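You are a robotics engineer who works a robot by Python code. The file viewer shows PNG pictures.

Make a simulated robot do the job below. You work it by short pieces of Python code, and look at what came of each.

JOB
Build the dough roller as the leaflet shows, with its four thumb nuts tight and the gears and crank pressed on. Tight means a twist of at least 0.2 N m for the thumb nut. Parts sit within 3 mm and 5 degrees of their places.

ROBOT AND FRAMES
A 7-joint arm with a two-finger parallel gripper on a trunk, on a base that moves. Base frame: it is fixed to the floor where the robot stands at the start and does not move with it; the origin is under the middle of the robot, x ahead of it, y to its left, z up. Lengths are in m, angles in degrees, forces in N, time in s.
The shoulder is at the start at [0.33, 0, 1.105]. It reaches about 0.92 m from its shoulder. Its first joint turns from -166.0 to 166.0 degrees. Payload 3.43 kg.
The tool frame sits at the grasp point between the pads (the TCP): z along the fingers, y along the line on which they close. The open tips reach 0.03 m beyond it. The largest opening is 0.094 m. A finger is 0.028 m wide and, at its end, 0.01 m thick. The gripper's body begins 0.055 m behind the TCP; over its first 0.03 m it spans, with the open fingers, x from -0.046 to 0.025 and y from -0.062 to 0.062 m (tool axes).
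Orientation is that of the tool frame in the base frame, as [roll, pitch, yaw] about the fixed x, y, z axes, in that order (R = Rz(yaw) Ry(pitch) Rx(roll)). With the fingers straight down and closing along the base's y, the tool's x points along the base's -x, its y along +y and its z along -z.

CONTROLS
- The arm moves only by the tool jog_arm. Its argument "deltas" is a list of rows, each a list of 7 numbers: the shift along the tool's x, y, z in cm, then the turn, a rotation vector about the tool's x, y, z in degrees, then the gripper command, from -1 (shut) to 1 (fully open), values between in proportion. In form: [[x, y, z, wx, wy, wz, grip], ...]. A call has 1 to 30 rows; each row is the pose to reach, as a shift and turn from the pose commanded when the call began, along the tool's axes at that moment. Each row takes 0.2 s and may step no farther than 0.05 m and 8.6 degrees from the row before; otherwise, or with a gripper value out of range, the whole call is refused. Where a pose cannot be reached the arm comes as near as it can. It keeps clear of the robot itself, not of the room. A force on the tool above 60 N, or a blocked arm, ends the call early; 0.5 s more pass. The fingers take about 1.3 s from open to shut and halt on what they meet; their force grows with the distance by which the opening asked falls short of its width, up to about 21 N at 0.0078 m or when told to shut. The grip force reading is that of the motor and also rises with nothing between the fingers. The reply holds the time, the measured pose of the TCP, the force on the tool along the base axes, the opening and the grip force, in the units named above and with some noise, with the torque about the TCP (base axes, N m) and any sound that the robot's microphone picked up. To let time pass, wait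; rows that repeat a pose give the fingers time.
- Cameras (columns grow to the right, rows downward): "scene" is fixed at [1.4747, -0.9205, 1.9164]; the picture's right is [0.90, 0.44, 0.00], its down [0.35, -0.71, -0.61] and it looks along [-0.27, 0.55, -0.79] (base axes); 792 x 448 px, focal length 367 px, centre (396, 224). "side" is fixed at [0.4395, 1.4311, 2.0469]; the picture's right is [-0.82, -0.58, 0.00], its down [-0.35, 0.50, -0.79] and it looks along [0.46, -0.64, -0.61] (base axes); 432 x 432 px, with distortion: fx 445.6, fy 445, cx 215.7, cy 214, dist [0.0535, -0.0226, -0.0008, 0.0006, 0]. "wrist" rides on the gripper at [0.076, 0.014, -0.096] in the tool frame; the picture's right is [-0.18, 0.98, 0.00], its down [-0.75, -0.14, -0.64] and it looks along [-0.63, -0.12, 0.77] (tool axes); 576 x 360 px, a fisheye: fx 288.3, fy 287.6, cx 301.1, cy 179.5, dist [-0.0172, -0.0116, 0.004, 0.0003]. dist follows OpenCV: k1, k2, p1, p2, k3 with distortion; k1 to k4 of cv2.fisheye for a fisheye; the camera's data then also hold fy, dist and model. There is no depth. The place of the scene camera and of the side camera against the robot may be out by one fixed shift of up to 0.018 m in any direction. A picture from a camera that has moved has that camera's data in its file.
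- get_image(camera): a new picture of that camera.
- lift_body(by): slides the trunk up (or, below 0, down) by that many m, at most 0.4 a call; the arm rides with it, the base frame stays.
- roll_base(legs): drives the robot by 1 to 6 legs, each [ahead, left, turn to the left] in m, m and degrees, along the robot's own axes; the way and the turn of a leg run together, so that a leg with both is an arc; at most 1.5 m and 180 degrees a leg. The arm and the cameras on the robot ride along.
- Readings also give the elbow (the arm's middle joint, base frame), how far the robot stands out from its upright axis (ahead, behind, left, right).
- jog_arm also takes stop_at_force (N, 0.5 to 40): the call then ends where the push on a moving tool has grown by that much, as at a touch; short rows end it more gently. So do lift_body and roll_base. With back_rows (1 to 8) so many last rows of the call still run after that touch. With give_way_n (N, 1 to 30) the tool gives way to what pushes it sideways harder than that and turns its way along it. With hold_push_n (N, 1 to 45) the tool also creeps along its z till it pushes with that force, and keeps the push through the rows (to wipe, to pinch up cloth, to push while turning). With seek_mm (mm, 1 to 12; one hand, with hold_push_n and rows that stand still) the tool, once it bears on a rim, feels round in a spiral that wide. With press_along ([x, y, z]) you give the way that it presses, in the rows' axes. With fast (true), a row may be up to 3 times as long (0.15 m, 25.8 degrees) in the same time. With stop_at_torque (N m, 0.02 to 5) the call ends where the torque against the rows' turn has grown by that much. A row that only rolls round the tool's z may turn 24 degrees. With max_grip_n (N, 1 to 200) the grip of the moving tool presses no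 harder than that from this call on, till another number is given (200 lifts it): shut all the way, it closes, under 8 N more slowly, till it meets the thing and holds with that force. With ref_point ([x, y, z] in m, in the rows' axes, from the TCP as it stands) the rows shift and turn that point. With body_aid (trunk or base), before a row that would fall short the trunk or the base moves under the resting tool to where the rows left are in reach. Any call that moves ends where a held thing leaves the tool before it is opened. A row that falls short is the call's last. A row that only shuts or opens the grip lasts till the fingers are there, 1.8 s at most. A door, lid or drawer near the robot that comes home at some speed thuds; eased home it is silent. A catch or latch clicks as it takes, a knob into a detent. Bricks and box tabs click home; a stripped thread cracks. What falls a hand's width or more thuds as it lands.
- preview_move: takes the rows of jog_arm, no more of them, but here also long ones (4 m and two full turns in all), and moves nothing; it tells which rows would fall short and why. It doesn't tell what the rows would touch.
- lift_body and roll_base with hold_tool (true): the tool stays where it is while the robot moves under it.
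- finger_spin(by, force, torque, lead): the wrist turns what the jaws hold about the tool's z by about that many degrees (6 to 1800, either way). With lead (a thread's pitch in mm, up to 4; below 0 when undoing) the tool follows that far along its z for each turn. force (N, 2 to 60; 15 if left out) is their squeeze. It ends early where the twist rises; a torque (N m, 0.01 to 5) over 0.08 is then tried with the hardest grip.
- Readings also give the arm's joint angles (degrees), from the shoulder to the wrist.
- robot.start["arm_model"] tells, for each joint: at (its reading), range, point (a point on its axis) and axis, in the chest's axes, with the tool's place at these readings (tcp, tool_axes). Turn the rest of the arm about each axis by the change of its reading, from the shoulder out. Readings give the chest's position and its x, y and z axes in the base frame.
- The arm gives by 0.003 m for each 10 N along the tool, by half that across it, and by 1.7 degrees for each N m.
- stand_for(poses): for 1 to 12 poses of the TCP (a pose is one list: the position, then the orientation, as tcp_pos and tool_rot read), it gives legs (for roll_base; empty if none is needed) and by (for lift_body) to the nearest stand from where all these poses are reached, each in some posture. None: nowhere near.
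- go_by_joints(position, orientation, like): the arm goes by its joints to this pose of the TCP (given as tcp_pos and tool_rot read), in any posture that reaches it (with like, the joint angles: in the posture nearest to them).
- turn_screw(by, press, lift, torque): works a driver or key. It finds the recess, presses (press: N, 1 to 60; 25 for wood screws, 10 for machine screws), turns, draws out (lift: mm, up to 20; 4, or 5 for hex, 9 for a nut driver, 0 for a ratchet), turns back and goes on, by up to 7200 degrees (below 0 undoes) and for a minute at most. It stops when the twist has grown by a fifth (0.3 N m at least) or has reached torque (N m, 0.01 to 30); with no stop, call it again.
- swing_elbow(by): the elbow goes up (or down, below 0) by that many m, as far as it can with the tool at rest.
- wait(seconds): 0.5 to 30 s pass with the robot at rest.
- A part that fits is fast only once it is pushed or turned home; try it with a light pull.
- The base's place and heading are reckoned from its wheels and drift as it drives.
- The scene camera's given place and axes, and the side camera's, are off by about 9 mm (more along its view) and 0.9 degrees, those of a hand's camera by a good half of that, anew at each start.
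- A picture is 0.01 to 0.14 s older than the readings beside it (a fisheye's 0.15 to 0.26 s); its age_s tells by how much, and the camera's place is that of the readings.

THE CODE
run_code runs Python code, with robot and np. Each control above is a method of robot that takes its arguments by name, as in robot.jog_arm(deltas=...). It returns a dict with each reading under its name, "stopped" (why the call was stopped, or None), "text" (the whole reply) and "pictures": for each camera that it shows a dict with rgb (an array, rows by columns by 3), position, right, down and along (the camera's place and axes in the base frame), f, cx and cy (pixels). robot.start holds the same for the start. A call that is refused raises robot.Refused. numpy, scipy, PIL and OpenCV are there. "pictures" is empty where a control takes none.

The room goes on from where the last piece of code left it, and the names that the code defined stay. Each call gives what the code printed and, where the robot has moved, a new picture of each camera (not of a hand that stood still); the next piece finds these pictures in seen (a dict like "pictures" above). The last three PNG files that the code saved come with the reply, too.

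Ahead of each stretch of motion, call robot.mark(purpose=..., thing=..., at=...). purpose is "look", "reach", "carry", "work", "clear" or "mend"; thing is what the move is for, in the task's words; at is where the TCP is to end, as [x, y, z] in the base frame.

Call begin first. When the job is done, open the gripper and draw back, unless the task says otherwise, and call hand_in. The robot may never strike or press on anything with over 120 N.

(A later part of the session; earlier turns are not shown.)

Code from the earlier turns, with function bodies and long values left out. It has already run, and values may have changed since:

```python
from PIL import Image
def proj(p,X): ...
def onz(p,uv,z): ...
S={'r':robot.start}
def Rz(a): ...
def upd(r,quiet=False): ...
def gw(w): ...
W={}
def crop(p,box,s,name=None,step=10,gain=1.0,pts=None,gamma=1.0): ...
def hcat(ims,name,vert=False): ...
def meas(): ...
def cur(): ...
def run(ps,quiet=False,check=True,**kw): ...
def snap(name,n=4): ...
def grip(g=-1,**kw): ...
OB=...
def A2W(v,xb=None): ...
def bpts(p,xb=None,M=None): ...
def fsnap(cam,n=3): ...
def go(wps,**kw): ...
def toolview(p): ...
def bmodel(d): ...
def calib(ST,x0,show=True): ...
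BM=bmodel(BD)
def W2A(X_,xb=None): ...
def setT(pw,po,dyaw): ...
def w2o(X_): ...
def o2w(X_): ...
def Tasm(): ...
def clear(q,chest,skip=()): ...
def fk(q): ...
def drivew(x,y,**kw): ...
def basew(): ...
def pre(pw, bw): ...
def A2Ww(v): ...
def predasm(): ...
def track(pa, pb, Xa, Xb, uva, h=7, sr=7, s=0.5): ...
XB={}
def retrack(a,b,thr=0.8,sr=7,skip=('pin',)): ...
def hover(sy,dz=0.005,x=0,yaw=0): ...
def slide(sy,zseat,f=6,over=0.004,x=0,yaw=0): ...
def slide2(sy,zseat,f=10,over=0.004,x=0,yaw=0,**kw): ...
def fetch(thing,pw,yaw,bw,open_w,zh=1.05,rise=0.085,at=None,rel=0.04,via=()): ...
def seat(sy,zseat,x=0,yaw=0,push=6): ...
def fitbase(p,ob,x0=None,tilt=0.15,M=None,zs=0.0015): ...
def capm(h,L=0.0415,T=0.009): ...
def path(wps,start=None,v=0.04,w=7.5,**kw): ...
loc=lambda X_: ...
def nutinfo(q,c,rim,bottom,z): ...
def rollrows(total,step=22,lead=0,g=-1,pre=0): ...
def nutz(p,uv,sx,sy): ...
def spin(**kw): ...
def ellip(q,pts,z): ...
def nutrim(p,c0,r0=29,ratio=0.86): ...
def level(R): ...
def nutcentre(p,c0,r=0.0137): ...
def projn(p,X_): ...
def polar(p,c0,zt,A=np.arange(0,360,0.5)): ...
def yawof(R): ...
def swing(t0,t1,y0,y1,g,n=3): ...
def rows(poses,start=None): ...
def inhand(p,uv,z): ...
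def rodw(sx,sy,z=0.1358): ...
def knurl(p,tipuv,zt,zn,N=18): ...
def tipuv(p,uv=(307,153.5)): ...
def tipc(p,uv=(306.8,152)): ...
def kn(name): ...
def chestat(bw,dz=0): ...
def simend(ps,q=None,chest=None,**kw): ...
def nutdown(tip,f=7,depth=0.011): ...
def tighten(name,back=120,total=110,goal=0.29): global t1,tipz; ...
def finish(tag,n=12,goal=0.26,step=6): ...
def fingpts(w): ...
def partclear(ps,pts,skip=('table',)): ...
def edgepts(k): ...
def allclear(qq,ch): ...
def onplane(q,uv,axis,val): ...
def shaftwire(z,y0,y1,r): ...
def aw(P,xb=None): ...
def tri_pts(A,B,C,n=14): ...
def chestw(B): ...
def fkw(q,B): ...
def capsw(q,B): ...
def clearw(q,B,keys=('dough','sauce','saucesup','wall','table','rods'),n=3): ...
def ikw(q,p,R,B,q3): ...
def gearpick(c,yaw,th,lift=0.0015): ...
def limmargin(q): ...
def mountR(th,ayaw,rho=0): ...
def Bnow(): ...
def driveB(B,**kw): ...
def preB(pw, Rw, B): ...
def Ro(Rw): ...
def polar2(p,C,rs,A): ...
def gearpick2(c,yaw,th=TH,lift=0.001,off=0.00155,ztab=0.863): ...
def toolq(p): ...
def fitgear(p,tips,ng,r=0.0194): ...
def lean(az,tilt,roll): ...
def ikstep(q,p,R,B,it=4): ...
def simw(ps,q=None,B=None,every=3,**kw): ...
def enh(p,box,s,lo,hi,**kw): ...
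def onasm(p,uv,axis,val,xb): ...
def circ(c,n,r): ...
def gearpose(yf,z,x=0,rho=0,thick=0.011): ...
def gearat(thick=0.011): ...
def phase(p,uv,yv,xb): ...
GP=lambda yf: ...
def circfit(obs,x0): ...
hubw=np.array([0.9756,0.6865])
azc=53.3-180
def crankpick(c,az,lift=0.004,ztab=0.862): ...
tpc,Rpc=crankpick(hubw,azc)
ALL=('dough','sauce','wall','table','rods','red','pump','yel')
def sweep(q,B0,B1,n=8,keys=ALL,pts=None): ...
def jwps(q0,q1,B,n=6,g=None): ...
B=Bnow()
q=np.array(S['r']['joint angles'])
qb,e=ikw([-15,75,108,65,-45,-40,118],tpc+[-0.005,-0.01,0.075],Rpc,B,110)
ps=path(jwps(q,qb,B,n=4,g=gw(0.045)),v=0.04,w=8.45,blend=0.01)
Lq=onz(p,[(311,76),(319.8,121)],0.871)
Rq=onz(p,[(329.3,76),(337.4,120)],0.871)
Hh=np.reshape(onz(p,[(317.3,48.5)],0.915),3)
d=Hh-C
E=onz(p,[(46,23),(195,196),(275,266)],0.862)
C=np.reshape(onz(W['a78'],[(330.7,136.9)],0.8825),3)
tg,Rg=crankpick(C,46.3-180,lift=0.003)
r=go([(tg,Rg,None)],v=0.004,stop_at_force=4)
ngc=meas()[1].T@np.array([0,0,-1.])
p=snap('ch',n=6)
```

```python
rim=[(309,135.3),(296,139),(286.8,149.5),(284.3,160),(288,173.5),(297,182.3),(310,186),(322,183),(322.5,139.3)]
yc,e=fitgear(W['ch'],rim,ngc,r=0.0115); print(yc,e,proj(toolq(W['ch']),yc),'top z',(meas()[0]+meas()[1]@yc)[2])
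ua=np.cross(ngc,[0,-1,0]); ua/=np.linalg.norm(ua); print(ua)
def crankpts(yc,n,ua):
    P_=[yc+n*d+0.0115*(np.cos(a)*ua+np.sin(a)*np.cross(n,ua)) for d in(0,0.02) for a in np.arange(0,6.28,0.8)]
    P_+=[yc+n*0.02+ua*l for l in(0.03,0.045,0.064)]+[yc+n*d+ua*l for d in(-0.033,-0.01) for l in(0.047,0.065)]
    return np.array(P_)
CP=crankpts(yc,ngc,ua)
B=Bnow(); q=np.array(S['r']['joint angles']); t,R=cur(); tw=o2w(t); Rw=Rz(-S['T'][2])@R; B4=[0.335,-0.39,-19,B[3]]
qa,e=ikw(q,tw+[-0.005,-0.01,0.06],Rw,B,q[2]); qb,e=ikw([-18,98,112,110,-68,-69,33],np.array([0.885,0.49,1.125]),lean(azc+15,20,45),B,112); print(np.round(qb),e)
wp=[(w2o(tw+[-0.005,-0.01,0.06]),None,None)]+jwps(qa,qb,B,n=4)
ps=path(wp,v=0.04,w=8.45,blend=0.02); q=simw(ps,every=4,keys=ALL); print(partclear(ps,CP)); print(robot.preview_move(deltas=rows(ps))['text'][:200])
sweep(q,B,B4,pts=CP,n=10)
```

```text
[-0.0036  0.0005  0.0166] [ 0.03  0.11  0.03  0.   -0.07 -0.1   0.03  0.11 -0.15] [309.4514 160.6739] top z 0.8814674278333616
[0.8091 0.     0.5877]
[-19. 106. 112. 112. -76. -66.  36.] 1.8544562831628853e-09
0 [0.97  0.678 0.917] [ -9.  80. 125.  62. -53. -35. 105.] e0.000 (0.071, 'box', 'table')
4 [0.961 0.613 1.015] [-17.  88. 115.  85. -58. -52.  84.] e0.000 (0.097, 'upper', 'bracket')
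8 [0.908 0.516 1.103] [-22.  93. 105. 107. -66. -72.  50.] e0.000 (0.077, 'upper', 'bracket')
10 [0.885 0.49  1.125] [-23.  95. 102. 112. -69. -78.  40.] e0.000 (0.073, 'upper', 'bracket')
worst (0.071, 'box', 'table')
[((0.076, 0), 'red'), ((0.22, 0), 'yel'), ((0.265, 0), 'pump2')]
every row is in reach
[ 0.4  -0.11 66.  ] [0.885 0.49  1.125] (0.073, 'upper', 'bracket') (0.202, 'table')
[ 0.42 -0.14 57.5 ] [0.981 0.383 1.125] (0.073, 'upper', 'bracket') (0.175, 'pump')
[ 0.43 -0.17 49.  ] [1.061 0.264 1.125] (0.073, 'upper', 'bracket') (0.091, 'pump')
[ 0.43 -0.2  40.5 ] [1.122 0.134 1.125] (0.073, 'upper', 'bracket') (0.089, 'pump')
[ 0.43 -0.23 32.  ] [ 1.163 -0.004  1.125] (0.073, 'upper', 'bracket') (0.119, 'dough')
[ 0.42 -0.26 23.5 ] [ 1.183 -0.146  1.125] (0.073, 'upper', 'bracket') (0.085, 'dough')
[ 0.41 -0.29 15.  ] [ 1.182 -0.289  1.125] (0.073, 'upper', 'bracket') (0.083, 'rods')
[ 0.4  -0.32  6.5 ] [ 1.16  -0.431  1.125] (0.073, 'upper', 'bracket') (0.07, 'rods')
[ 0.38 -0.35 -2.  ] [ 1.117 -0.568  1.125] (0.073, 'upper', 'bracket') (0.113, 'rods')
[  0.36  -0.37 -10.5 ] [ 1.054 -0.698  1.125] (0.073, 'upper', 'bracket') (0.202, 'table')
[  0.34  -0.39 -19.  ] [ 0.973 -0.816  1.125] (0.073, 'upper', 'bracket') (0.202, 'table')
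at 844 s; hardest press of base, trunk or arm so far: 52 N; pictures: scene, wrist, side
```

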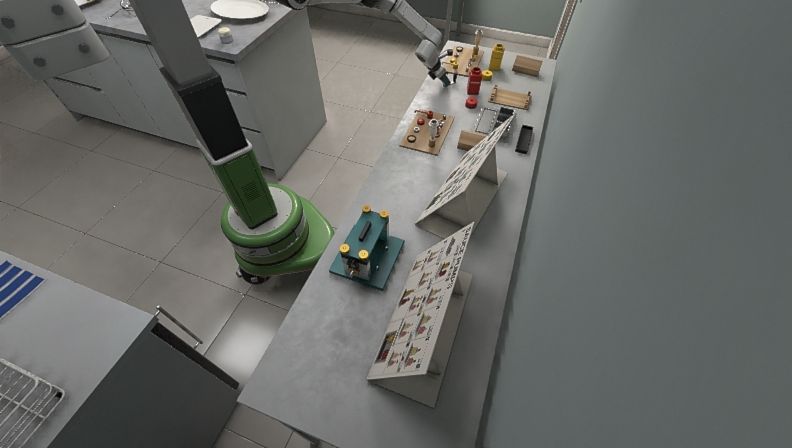

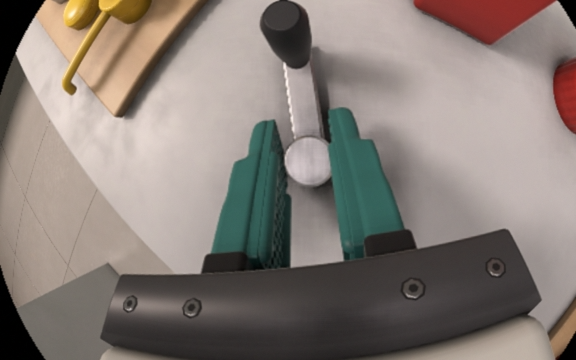

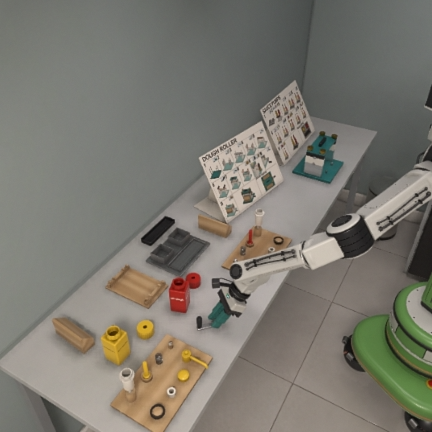

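```python
robot.mark(purpose='carry',thing='crank',at=list(w2o(A2Ww([0,-0.125,0.068]))))
r=run(ps); assert not r['stopped']; print(r['joint angles'])
driveB(B4)
p=snap('a79'); crop(p,(0,0,576,360),2,'k.png',step=50,gamma=0.8,pts=[proj(p,w2o(x)) for x in([1.29,-0.707,0.866],[1.025,-0.899,0.863],[1.608,-0.841,0.863])])
B=Bnow(); q=np.array(S['r']['joint angles']); predasm(); S['gear']=(yc,ngc)
t1,R1=gearpose(-0.18,0.075,thick=0.02)
qb,e=ikw([-25,73,120,55,-66,-103,-152],o2w(t1),Rz(-S['T'][2])@R1,B,118); print(np.round(qb),e)
ps=path(jwps(q,qb,B,n=6),v=0.04,w=8.45,blend=0.01); print(len(ps)); simw(ps,every=4,keys=ALL); print(partclear(ps,CP,skip=())); print(robot.preview_move(deltas=rows(ps[:30]))['text'][:200])
```

```text
t=846.4 tcp [0.9552 0.4353 1.1258] rot [165.6, -14.2, 107.4] F [-0.3, -0.2, -1.2] T [-0.06, -0.03, 0.0] w 0.0227 gf 21.2 | stop: None
   >> hardest press of base, trunk or arm so far: 52 N
   >> stops so far: 2
   meas-cmd mm [-0.1  0.2  2. ] deg [0.09 0.09 0.19]
[-23.2, 96.7, 104.6, 112.3, -70.1, -75.2, 39.1]
t=850.3 tcp [ 0.8682 -0.8671  1.1253] rot [165.7, -14.1, 22.4] F [0.1, 0.6, -0.6] T [0.01, 0.01, 0.01] w 0.0227 gf 21.5 | stop: None
   >> hardest press of base, trunk or arm so far: 52 N
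   >> stops so far: 2
   >> cut short: leg 1
base now [  0.338  -0.389 -18.5     1.398]
[ -20.   74.  118.   53.  -68. -106. -153.] 7.804531282598744e-14
30
0 [ 0.984 -0.81   1.122] [-22.  96. 105. 111. -69. -76.  35.] e0.000 (0.076, 'upper', 'bracket')
4 [ 1.027 -0.789  1.098] [-23.  91. 105. 103. -68. -82.  10.] e0.000 (0.075, 'upper', 'bracket')
8 [ 1.061 -0.764  1.072] [-24.  87. 105.  96. -66. -88. -16.] e0.000 (0.079, 'upper', 'bracket')
12 [ 1.088 -0.734  1.045] [-24.  82. 105.  88. -63. -94. -42.] e0.000 (0.083, 'upper', 'bracket')
16 [ 1.109 -0.699  1.02 ] [-24.  79. 105.  80. -61. -99. -69.] e0.000 (0.089, 'upper', 'bracket')
20 [ 1.122 -0.661  0.997] [ -24.   75.  106.   72.  -59. -104.  -95.] e0.000 (0.095, 'upper', 'bracket')
24 [ 1.129 -0.62   0.978] [ -23.   72.  106.   63.  -57. -108. -123.] e0.000 (0.1, 'upper', 'bracket')
28 [ 1.128 -0.581  0.963] [ -23.   69.  107.   55.  -56. -112. -149.] e0.000 (0.07, 'cam', 'table')
29 [ 1.128 -0.578  0.962] [ -23.   69.  107.   54.  -56. -112. -151.] e0.000 (0.067, 'cam', 'table')
worst (0.067, 'cam', 'table')
[((0.025, 29), 'table'), ((0.098, 29), 'rods'), ((0.152, 29), 'sauce')]
every row is in reach
at 850 s; hardest press of base, trunk or arm so far: 52 N; pictures: scene, wrist, side, k.png
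```

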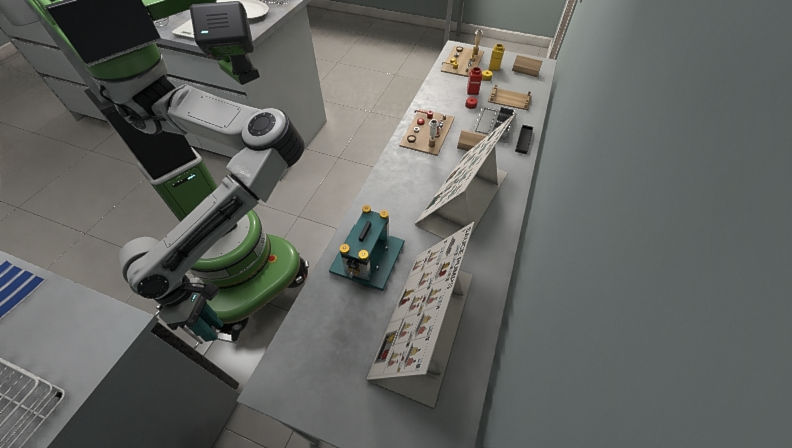

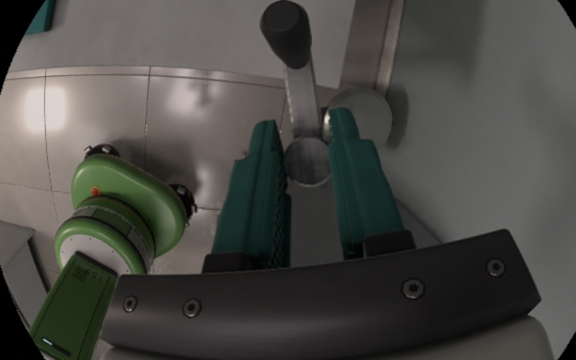

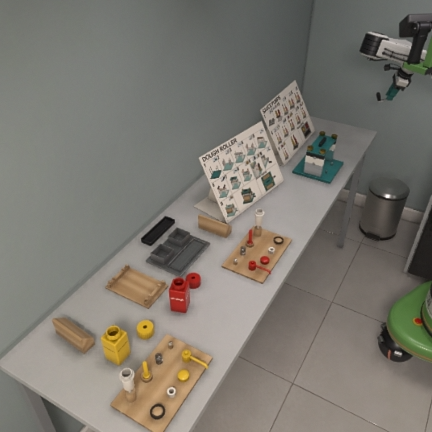

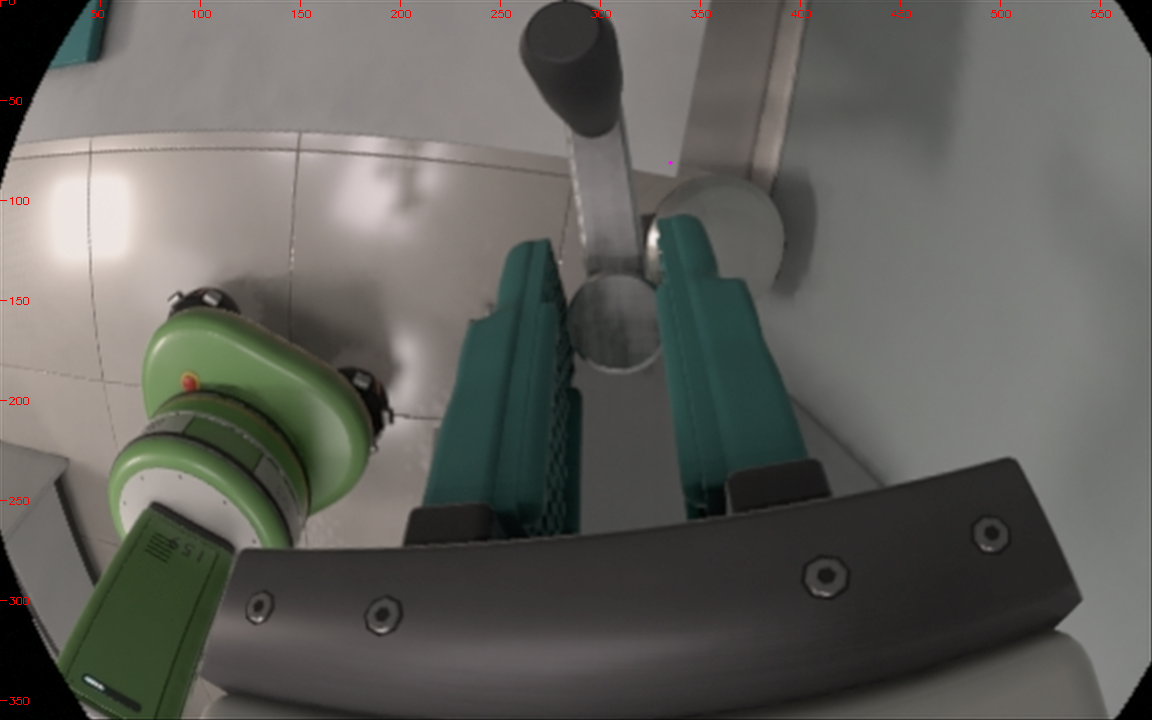

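```python
p=W['a79']; g=np.reshape(onz(p,[(43,32)],0.8795),3); print(g-A2W(BM['cornr']), o2w(onz(p,[(338,88.5)],0.862)))
pw_,po_,a_=S['T']; setT(A2Ww(BM['cornr']),g,a_); predasm(); B=Bnow()
t1,R1=gearpose(-0.175,0.075,thick=0.02)
qb,e=ikw([-25,73,120,55,-66,-103,-152],o2w(t1),Rz(-S['T'][2])@R1,B,118)
ps=path(jwps(q,qb,B,n=6),v=0.04,w=8.48,blend=0.01); print(len(ps))
r=run(ps); assert not r['stopped']; upd(robot.wait(seconds=0.5),True); print(r['joint angles'])
p=snap('a80',n=6); b=bpts(p)
enh(p,(0,0,576,360),2.5,0,200,name='a.png',step=50,pts=[b[k] for k in b if k.startswith(('cor','o','tip','s')) and not k.endswith(('fl',))])
```

```text
[ 0.0024 -0.0099 -0.0007] [ 1.0166 -0.9062  0.862 ]
30
t=857.4 tcp [ 1.0524 -0.6618  0.9618] rot [179.9, 54.1, -92.9] F [0.4, 0.0, -0.1] T [0.02, -0.04, -0.02] w 0.0227 gf 21.0 | stop: None
   >> hardest press of base, trunk or arm so far: 52 N
   >> stops so far: 2
   meas-cmd mm [ 0.2 -1.9  0.1] deg [0.11 0.06 0.17]
[-21.5, 71.0, 110.7, 52.4, -60.0, -109.9, -150.7]
at 858 s; hardest press of base, trunk or arm so far: 52 N; pictures: scene, wrist, side, a.png
```

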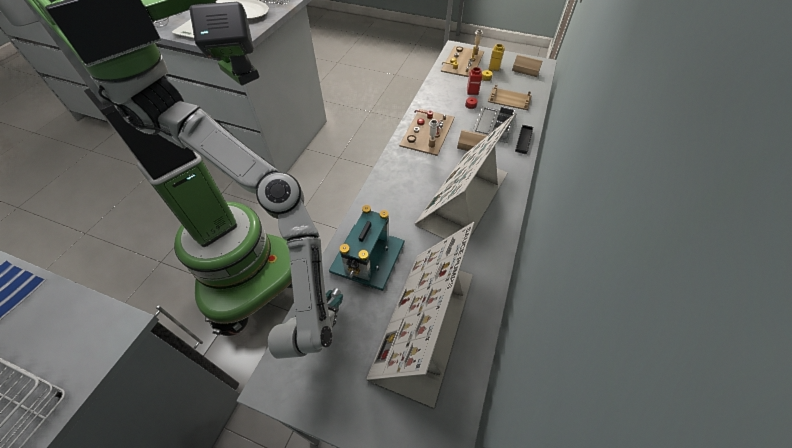

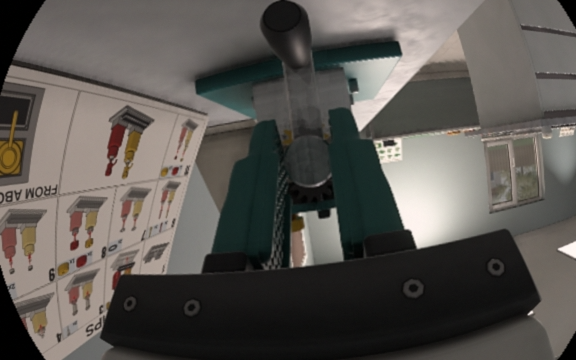

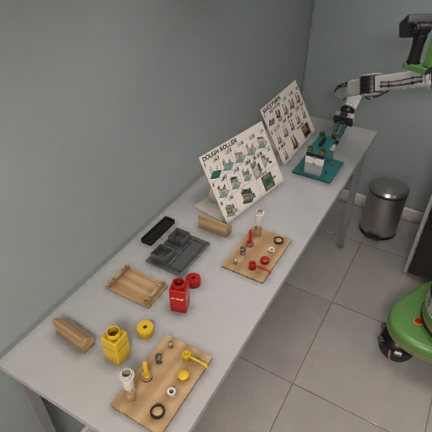

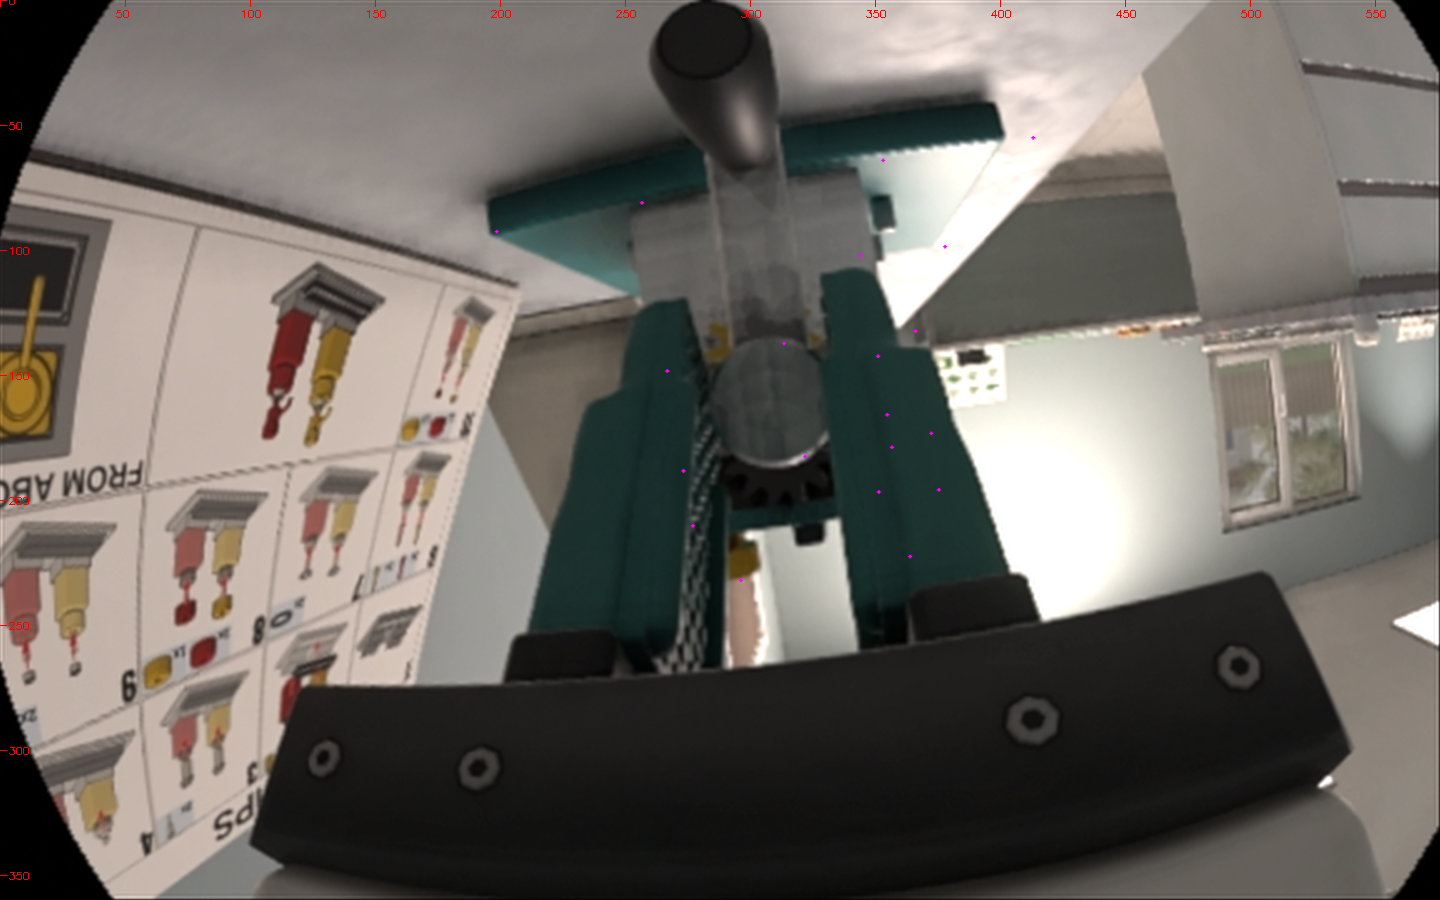

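```python
p=W['a80']
hcat([enh(p,(185,70,275,130),9,0,170),enh(p,(325,30,415,110),9,0,255)],'a.png')
hcat([crop(W['ch'],(275,125,345,195),9,gamma=1.2),enh(p,(275,125,345,195),9,0,120)],'b.png')
```

```text
at 858 s; hardest press of base, trunk or arm so far: 52 N; pictures: a.png, b.png
```

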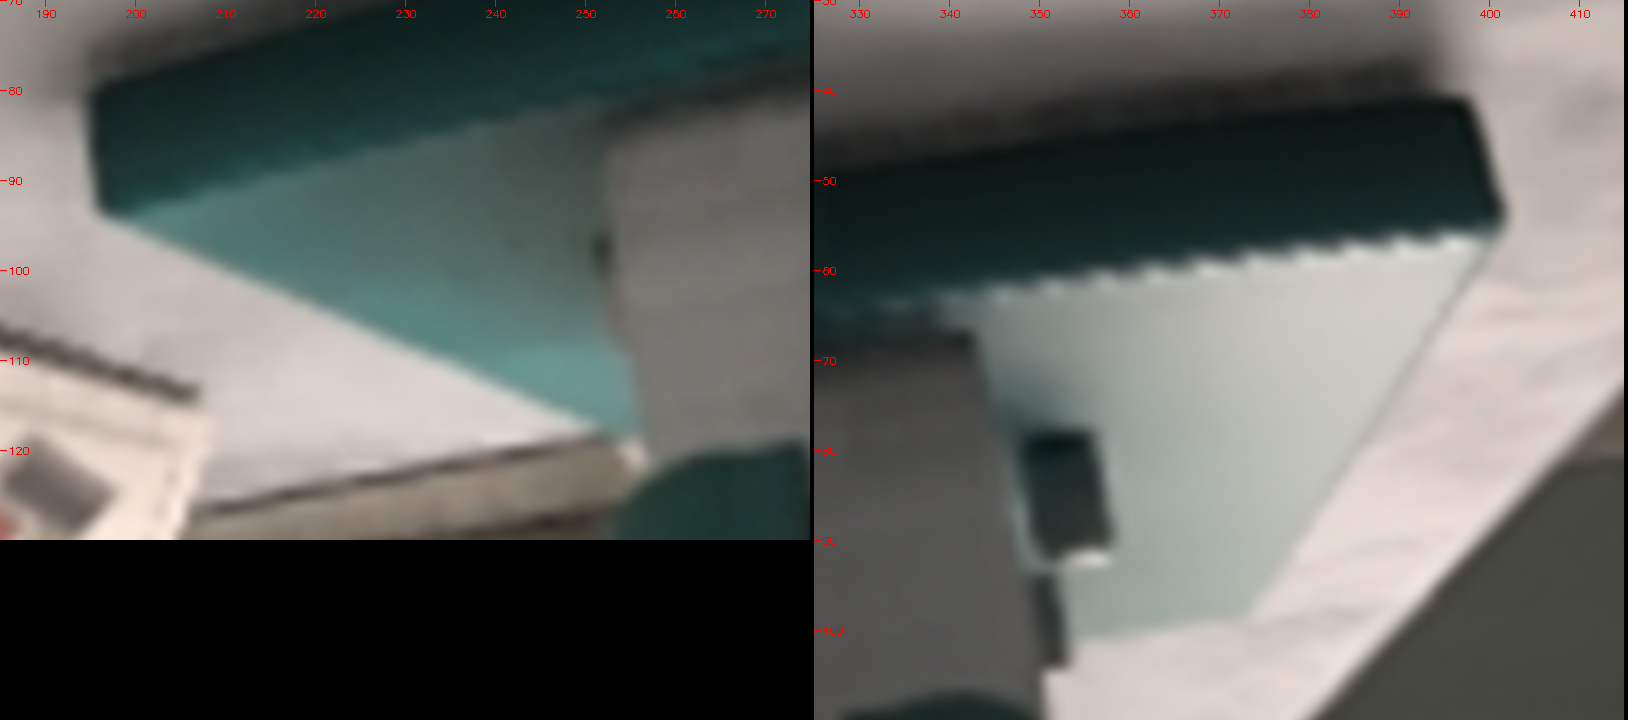

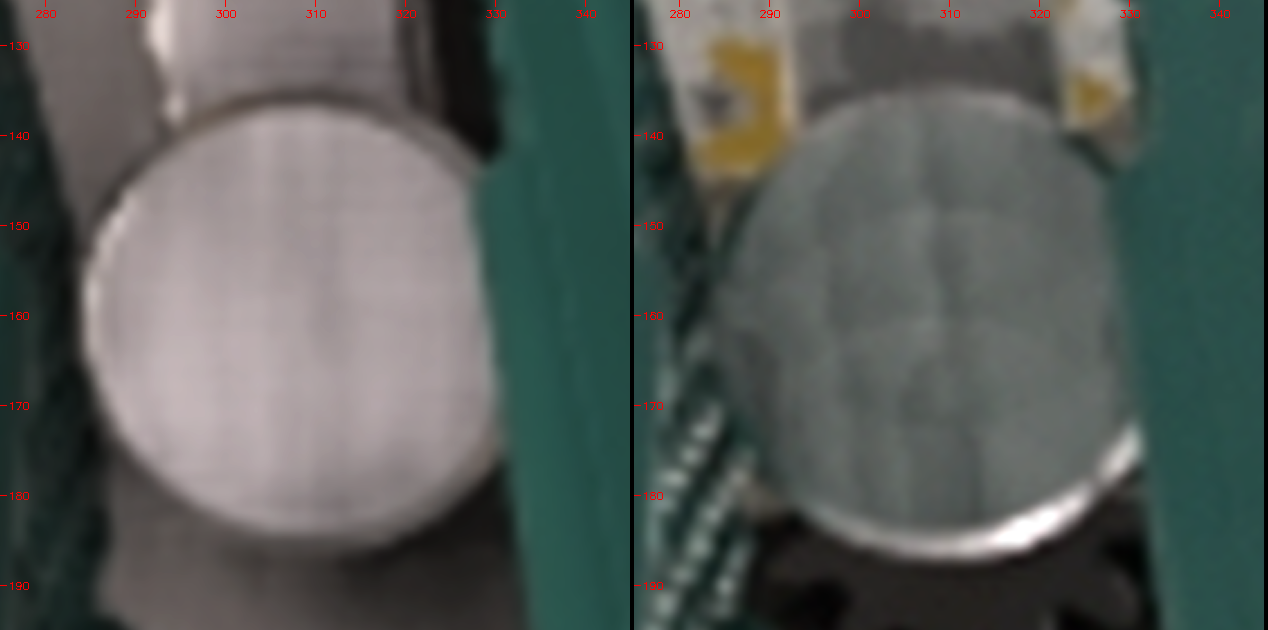

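```python
ob={'corfr':(196,93.7),'cornr':(401.5,55.5),'o0fr':(251.8,83),'o0nr':(342.6,66.8),'cornl':(373.5,98.8),'ptopnr':(355,92.5)}
xb,_=fitbase(p,ob,tilt=0.2,zs=0.003); OB['a80']=ob; XB['a80']=xb.copy()
for k in ob: print(k,(bpts(p,xb)[k]-ob[k]).round(1),end='')
sl=A2W(BM['sl'],xb); xb[3:5]=0; xb[:3]+=sl-A2W(BM['sl'],xb); S['asm']=xb; Tasm()
CPs=lambda yf: (*gearpose(yf,0.0595,thick=0.02),None)
t0,R0=gearpose(-0.142,0.061,thick=0.02)
ps=path([(t0,R0,None),CPs(-0.128)],v=0.012,blend=0.006); simw(ps,every=10); print(partclear(ps,CP,skip=()))
r=run(ps+[ps[-1]]*2); print(r['joint angles'],gearat(0.02))
p=snap('a81',n=6); b=bpts(p)
enh(p,(140,20,460,260),4.5,0,170,name='a.png',step=20,pts=[b[k] for k in list(ob)+['su','sl','o3fr','o3nr']])
```

```text
base [ 1.0693 -0.44    0.8781  0.2373  0.1216 -2.1205] rms 0.58 max 0.92
corfr [0.4 0.5]cornr [0.1 0.9]o0fr [-0.6  0. ]o0nr [ 0.6 -0.8]cornl [0.2 0.2]ptopnr [-0.7 -0.9]0 [ 1.119 -0.578  0.96 ] [ -21.   71.  111.   53.  -60. -110. -151.] e0.000 (0.065, 'cam', 'table')
6 [ 1.124 -0.526  0.944] [ -27.   71.  115.   55.  -60. -106. -151.] e0.000 (0.049, 'cam', 'table')
worst (0.049, 'cam', 'table')
[((0.008, 6), 'table'), ((0.047, 6), 'rods'), ((0.151, 4), 'sauce')]
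t=859.8 tcp [ 1.0626 -0.605   0.9442] rot [179.9, 53.9, -92.0] F [0.3, -0.8, -0.9] T [-0.02, 0.02, -0.01] w 0.0227 gf 21.5 | stop: None
   >> mean force: [-0.11, 0.07, -0.48]
   >> hardest press of base, trunk or arm so far: 52 N
   >> stops so far: 2
   meas-cmd mm [-0.6 -1.4  0.3] deg [-0.04  0.04  0.22]
[-28.1, 70.3, 113.8, 54.6, -58.4, -106.4, -149.9] [-0.0007 -0.1294  0.0598]
at 860 s; hardest press of base, trunk or arm so far: 52 N; pictures: scene, wrist, side, a.png
```

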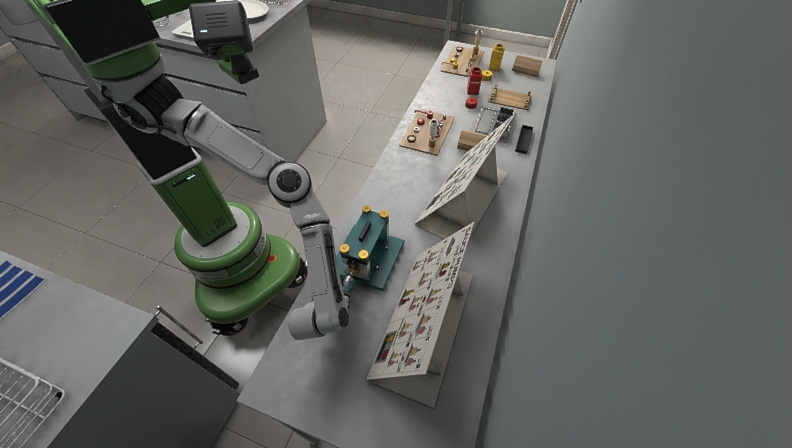

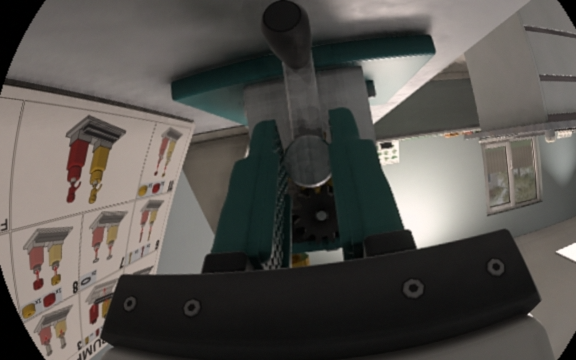

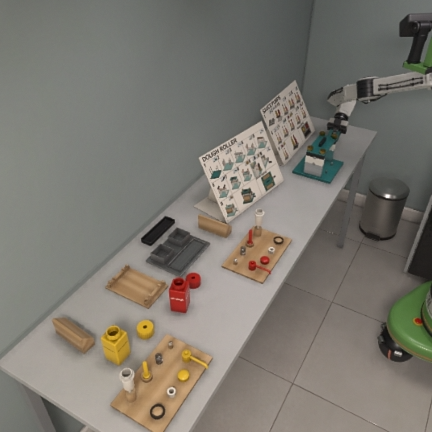

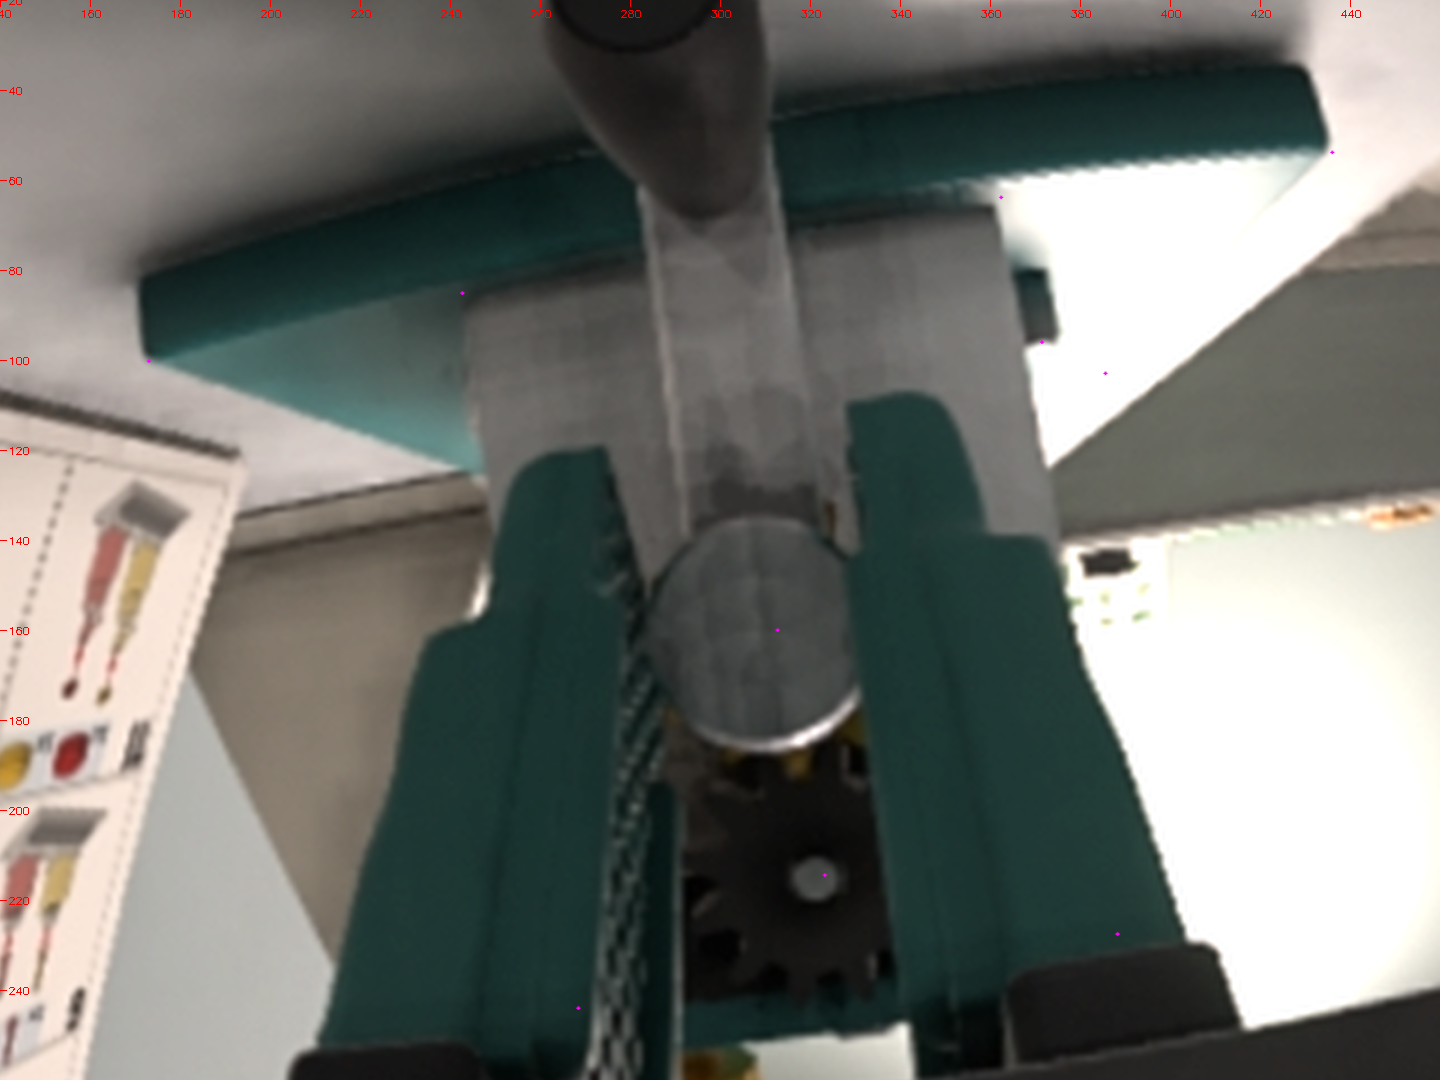

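```python
ob={'corfr':(172,99.5),'cornr':(435,53),'o0fr':(243,85.5),'o0nr':(360.8,65.3),'su':(321,215.3)}
xb,_=fitbase(p,ob,tilt=0.3,zs=0.003); OB['a81']=ob; XB['a81']=xb.copy()
for k in ob: print(k,(bpts(p,xb)[k]-ob[k]).round(1),end='')
sl=A2W(BM['sl'],xb); print('shift',(sl-A2W(BM['sl']))*1000); S['asm'][:3]+=sl-A2W(BM['sl'])
robot.mark(purpose='work',thing='crank',at=list(CPs(-0.104)[0]))
ps=path([CPs(-0.126)],v=0.0012); ps+=path([CPs(-0.119)],start=ps[-1],v=0.0015); ps+=path([CPs(-0.106)],start=ps[-1],v=0.002)
r=run(ps,stop_at_force=8); print(gearat(0.02))
```

```text
base [ 1.0696 -0.4401  0.8784  0.4606  0.2087 -1.722 ] rms 0.74 max 1.28
corfr [0.6 0.7]cornr [0.2 1.1]o0fr [-1.3 -0.1]o0nr [ 0.5 -1.1]su [ 0.1 -0.5]shift [ 1.2838 -0.3081 -0.1773]
t=863.6 tcp [ 1.0651 -0.5813  0.9445] rot [179.9, 53.9, -91.9] F [-1.4, -2.4, 1.7] T [-0.02, 0.02, 0.14] w 0.0227 gf 21.2 | stop: None
   >> heard: snap
   >> hardest press of base, trunk or arm so far: 52 N
   >> stops so far: 2
   meas-cmd mm [-0.6 -0.7  0. ] deg [-0.05  0.12  0.32]
[-0.0008 -0.1067  0.0595]
at 864 s; hardest press of base, trunk or arm so far: 52 N; pictures: scene, wrist, side
```

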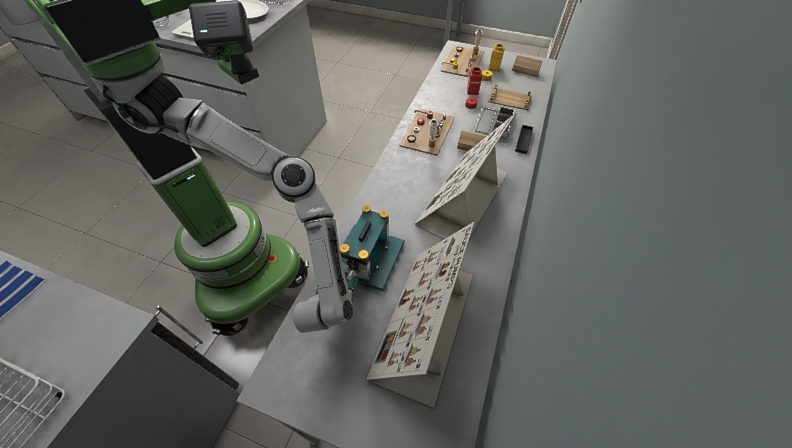

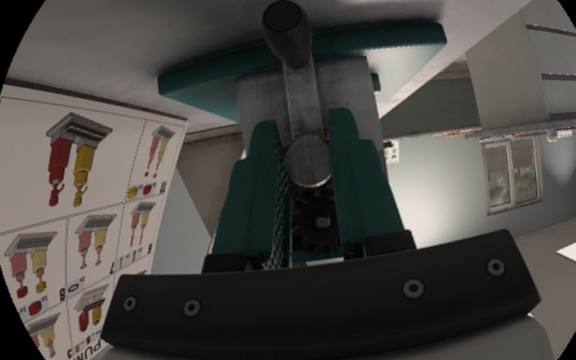

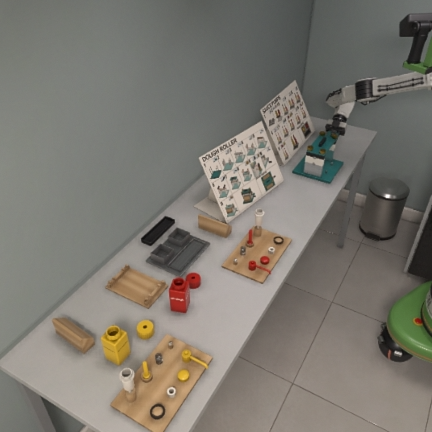

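```python
r=go([CPs(-0.1005)],v=0.0012,stop_at_force=13); print(gearat(0.02))
if not r['stopped']: S['c']=CPs(-0.1005)[:2]
r=go([CPs(-0.1115)],v=0.003,hold=2); print(gearat(0.02))
```

```text
t=865.0 tcp [ 1.0639 -0.5814  0.9431] rot [179.8, 53.7, -91.9] F [-1.0, -10.6, 0.2] T [-0.02, -0.01, 0.08] w 0.0227 gf 21.2 | stop: None
   >> hardest press of base, trunk or arm so far: 52 N
   >> stops so far: 2
   meas-cmd mm [-1.4 -5.7  0.3] deg [-0.3   0.11  0.3 ]
[-0.0014 -0.1063  0.0596]
t=866.9 tcp [ 1.0645 -0.5841  0.9453] rot [180.0, 54.5, -91.8] F [-4.3, 9.0, 3.3] T [0.1, 0.0, 0.09] w 0.0227 gf 20.8 | stop: None
   >> mean force: [-4.37, 7.11, 2.17]
   >> hardest press of base, trunk or arm so far: 52 N
   >> stops so far: 2
   meas-cmd mm [-0.7  3.   1.4] deg [0.43 0.02 0.41]
[-0.0011 -0.1085  0.0611]
at 867 s; hardest press of base, trunk or arm so far: 52 N; pictures: scene, wrist, side
```

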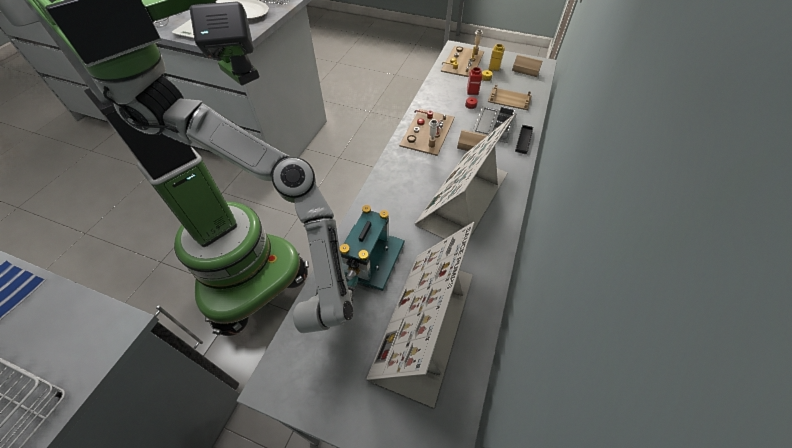

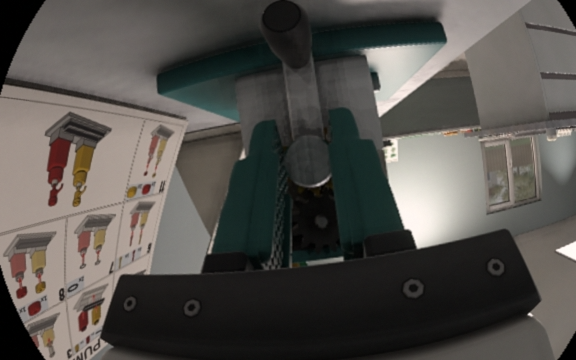

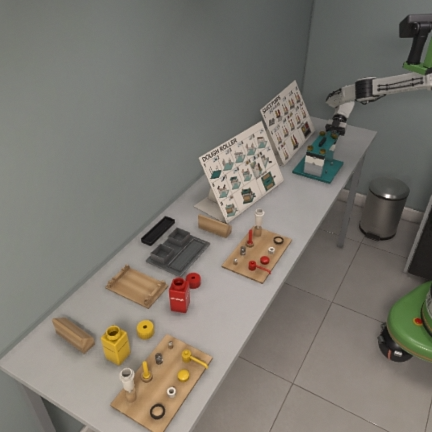

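```python
sd=fsnap('side',n=6); sc=fsnap('scene',n=6)
hcat([crop(W['a50'],(250,45,375,195),6,gamma=0.9),crop(sd,(190,205,240,245),13,gamma=0.9,step=5)],'a.png')
hcat([crop(sd,(45,310,105,360),12,gamma=0.9,step=5),crop(sc,(505,48,552,85),16,gamma=0.9,step=5)],'b.png')
im=crop(W['a50'],(60,120,260,275),7,step=0,gamma=0.8); Image.fromarray(im[::-1,::-1]).save('c.png')
```

```text
at 867 s; hardest press of base, trunk or arm so far: 52 N; pictures: a.png, b.png, c.png
```

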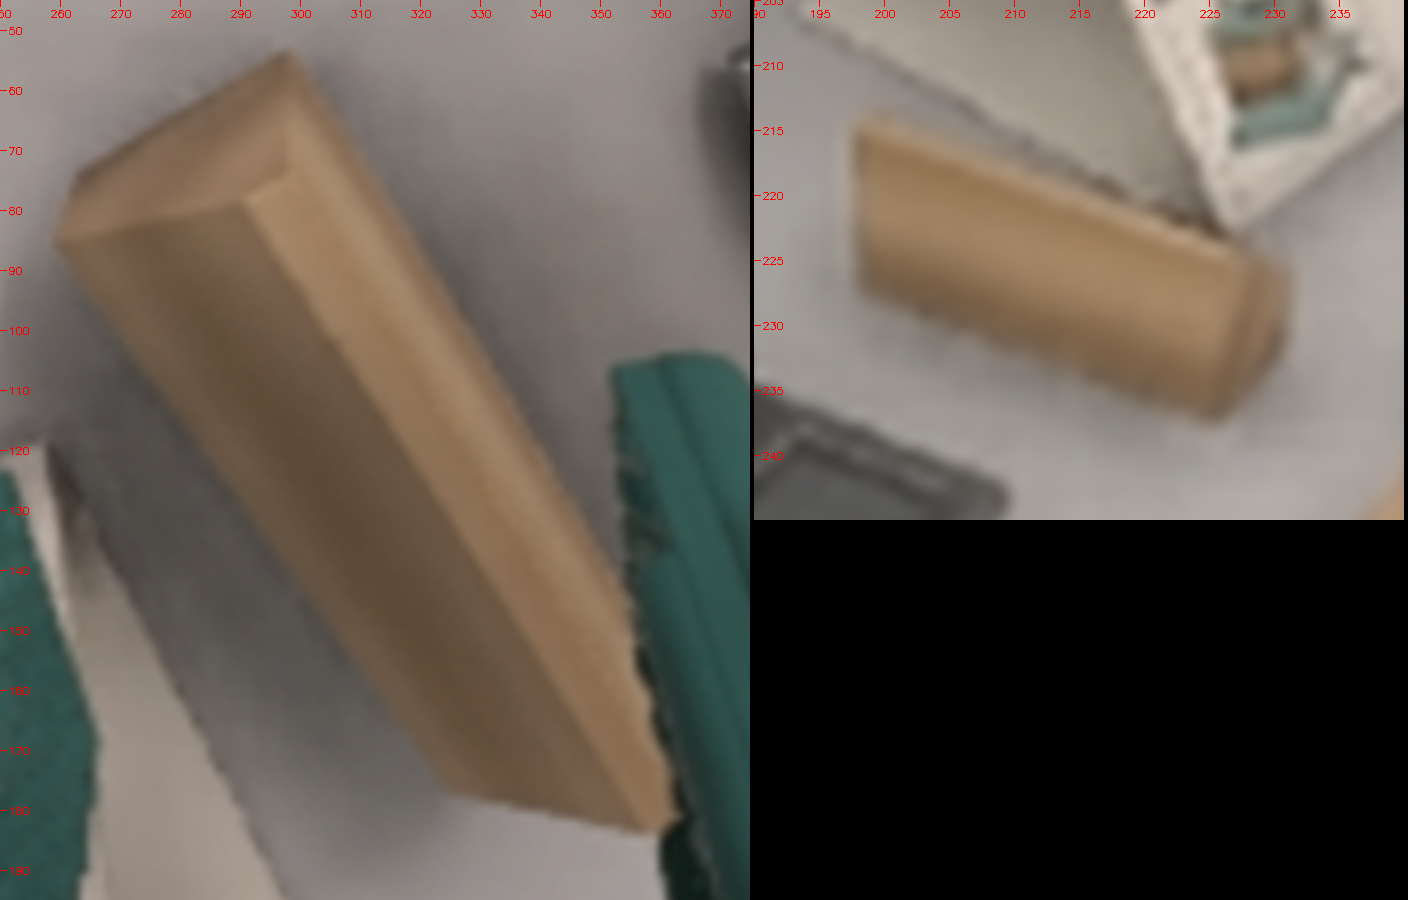

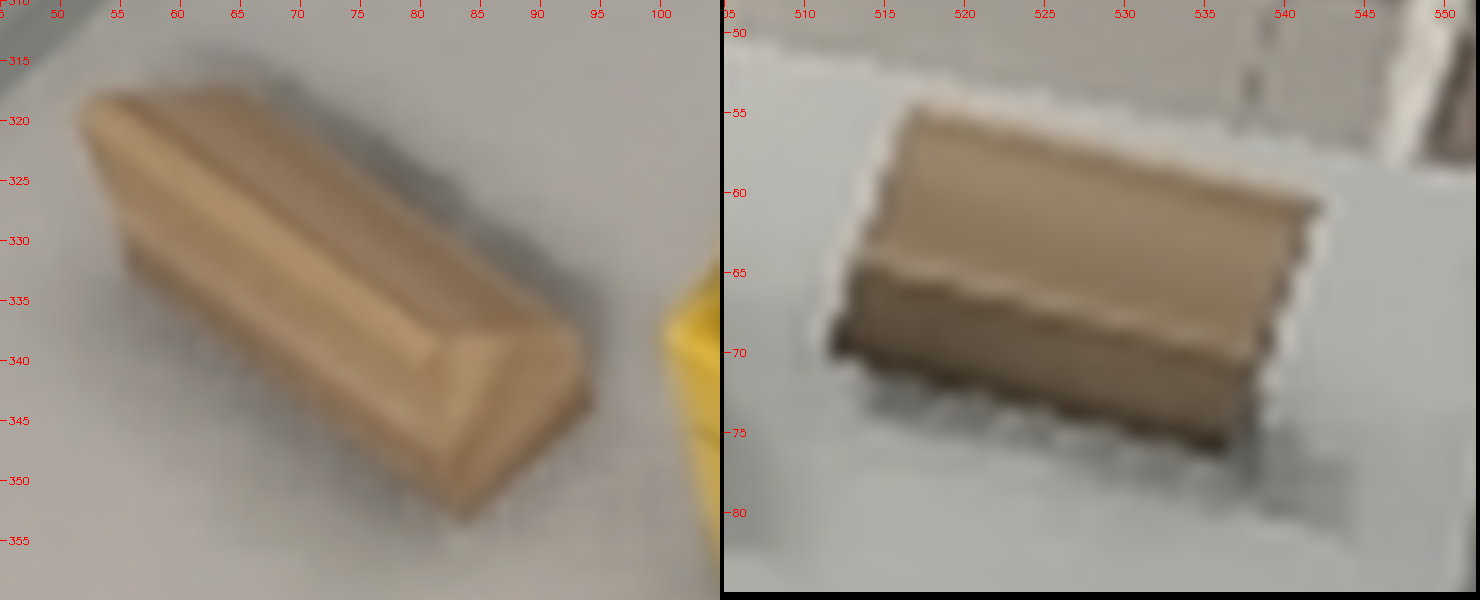

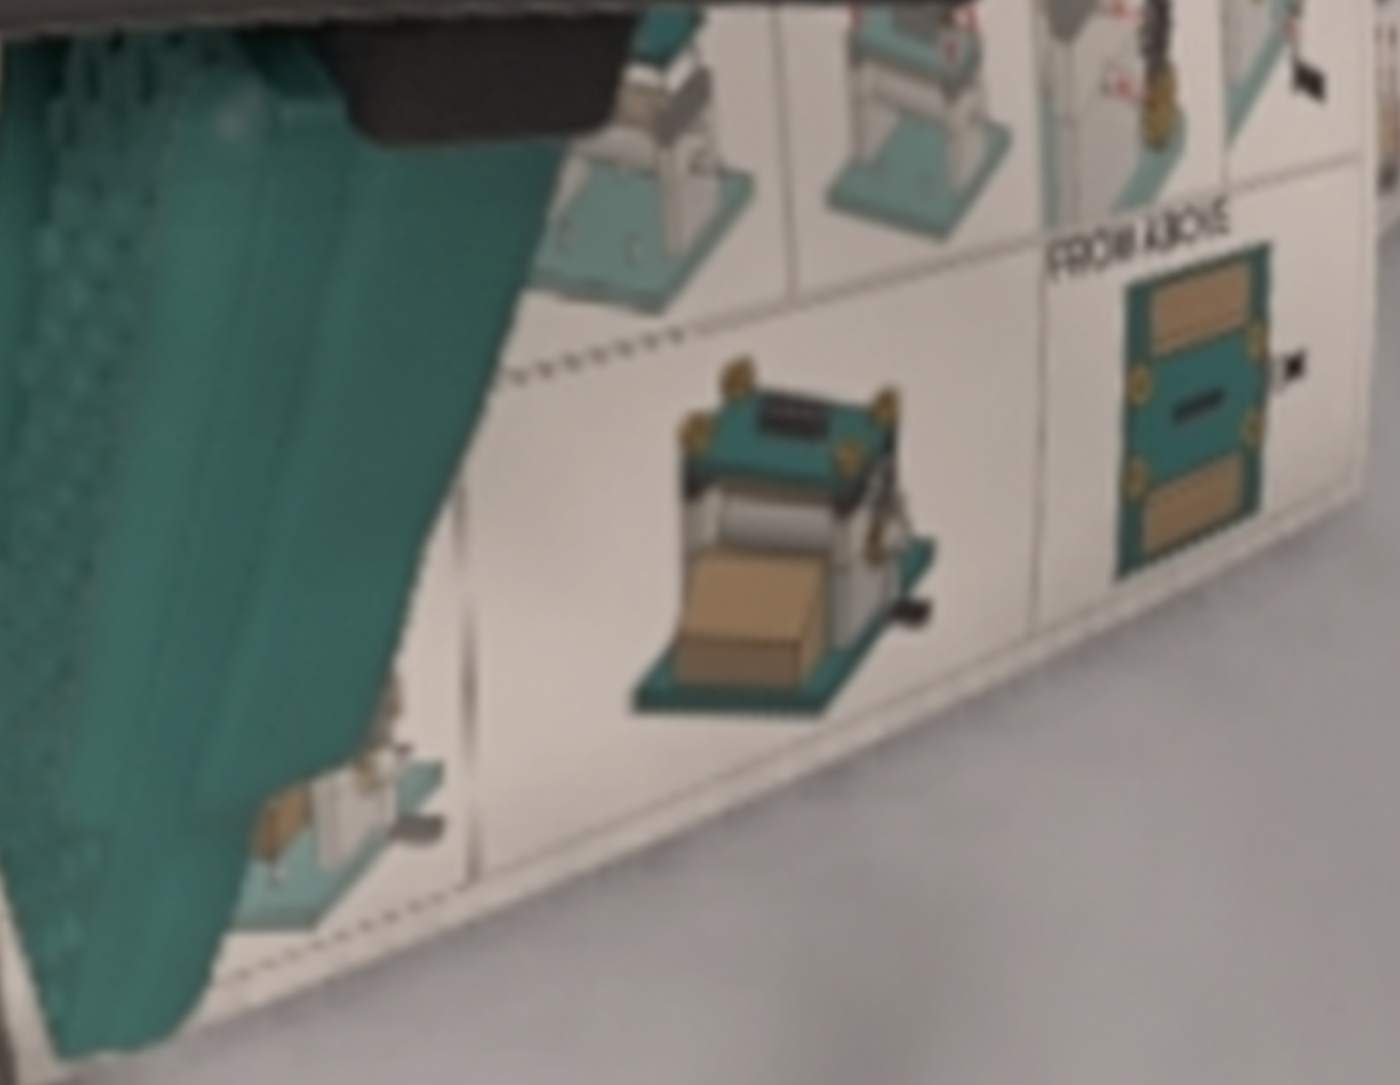

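```python
import inspect
hcat([crop(W['leaf1'],(0,0,576,360),2),crop(W['leaf2'],(0,0,576,360),2)],'lf.png',vert=True)
hcat([crop(W['a50'],(220,30,400,210),5)],'r50.png');
```

```text
at 867 s; hardest press of base, trunk or arm so far: 52 N; pictures: lf.png, r50.png
```

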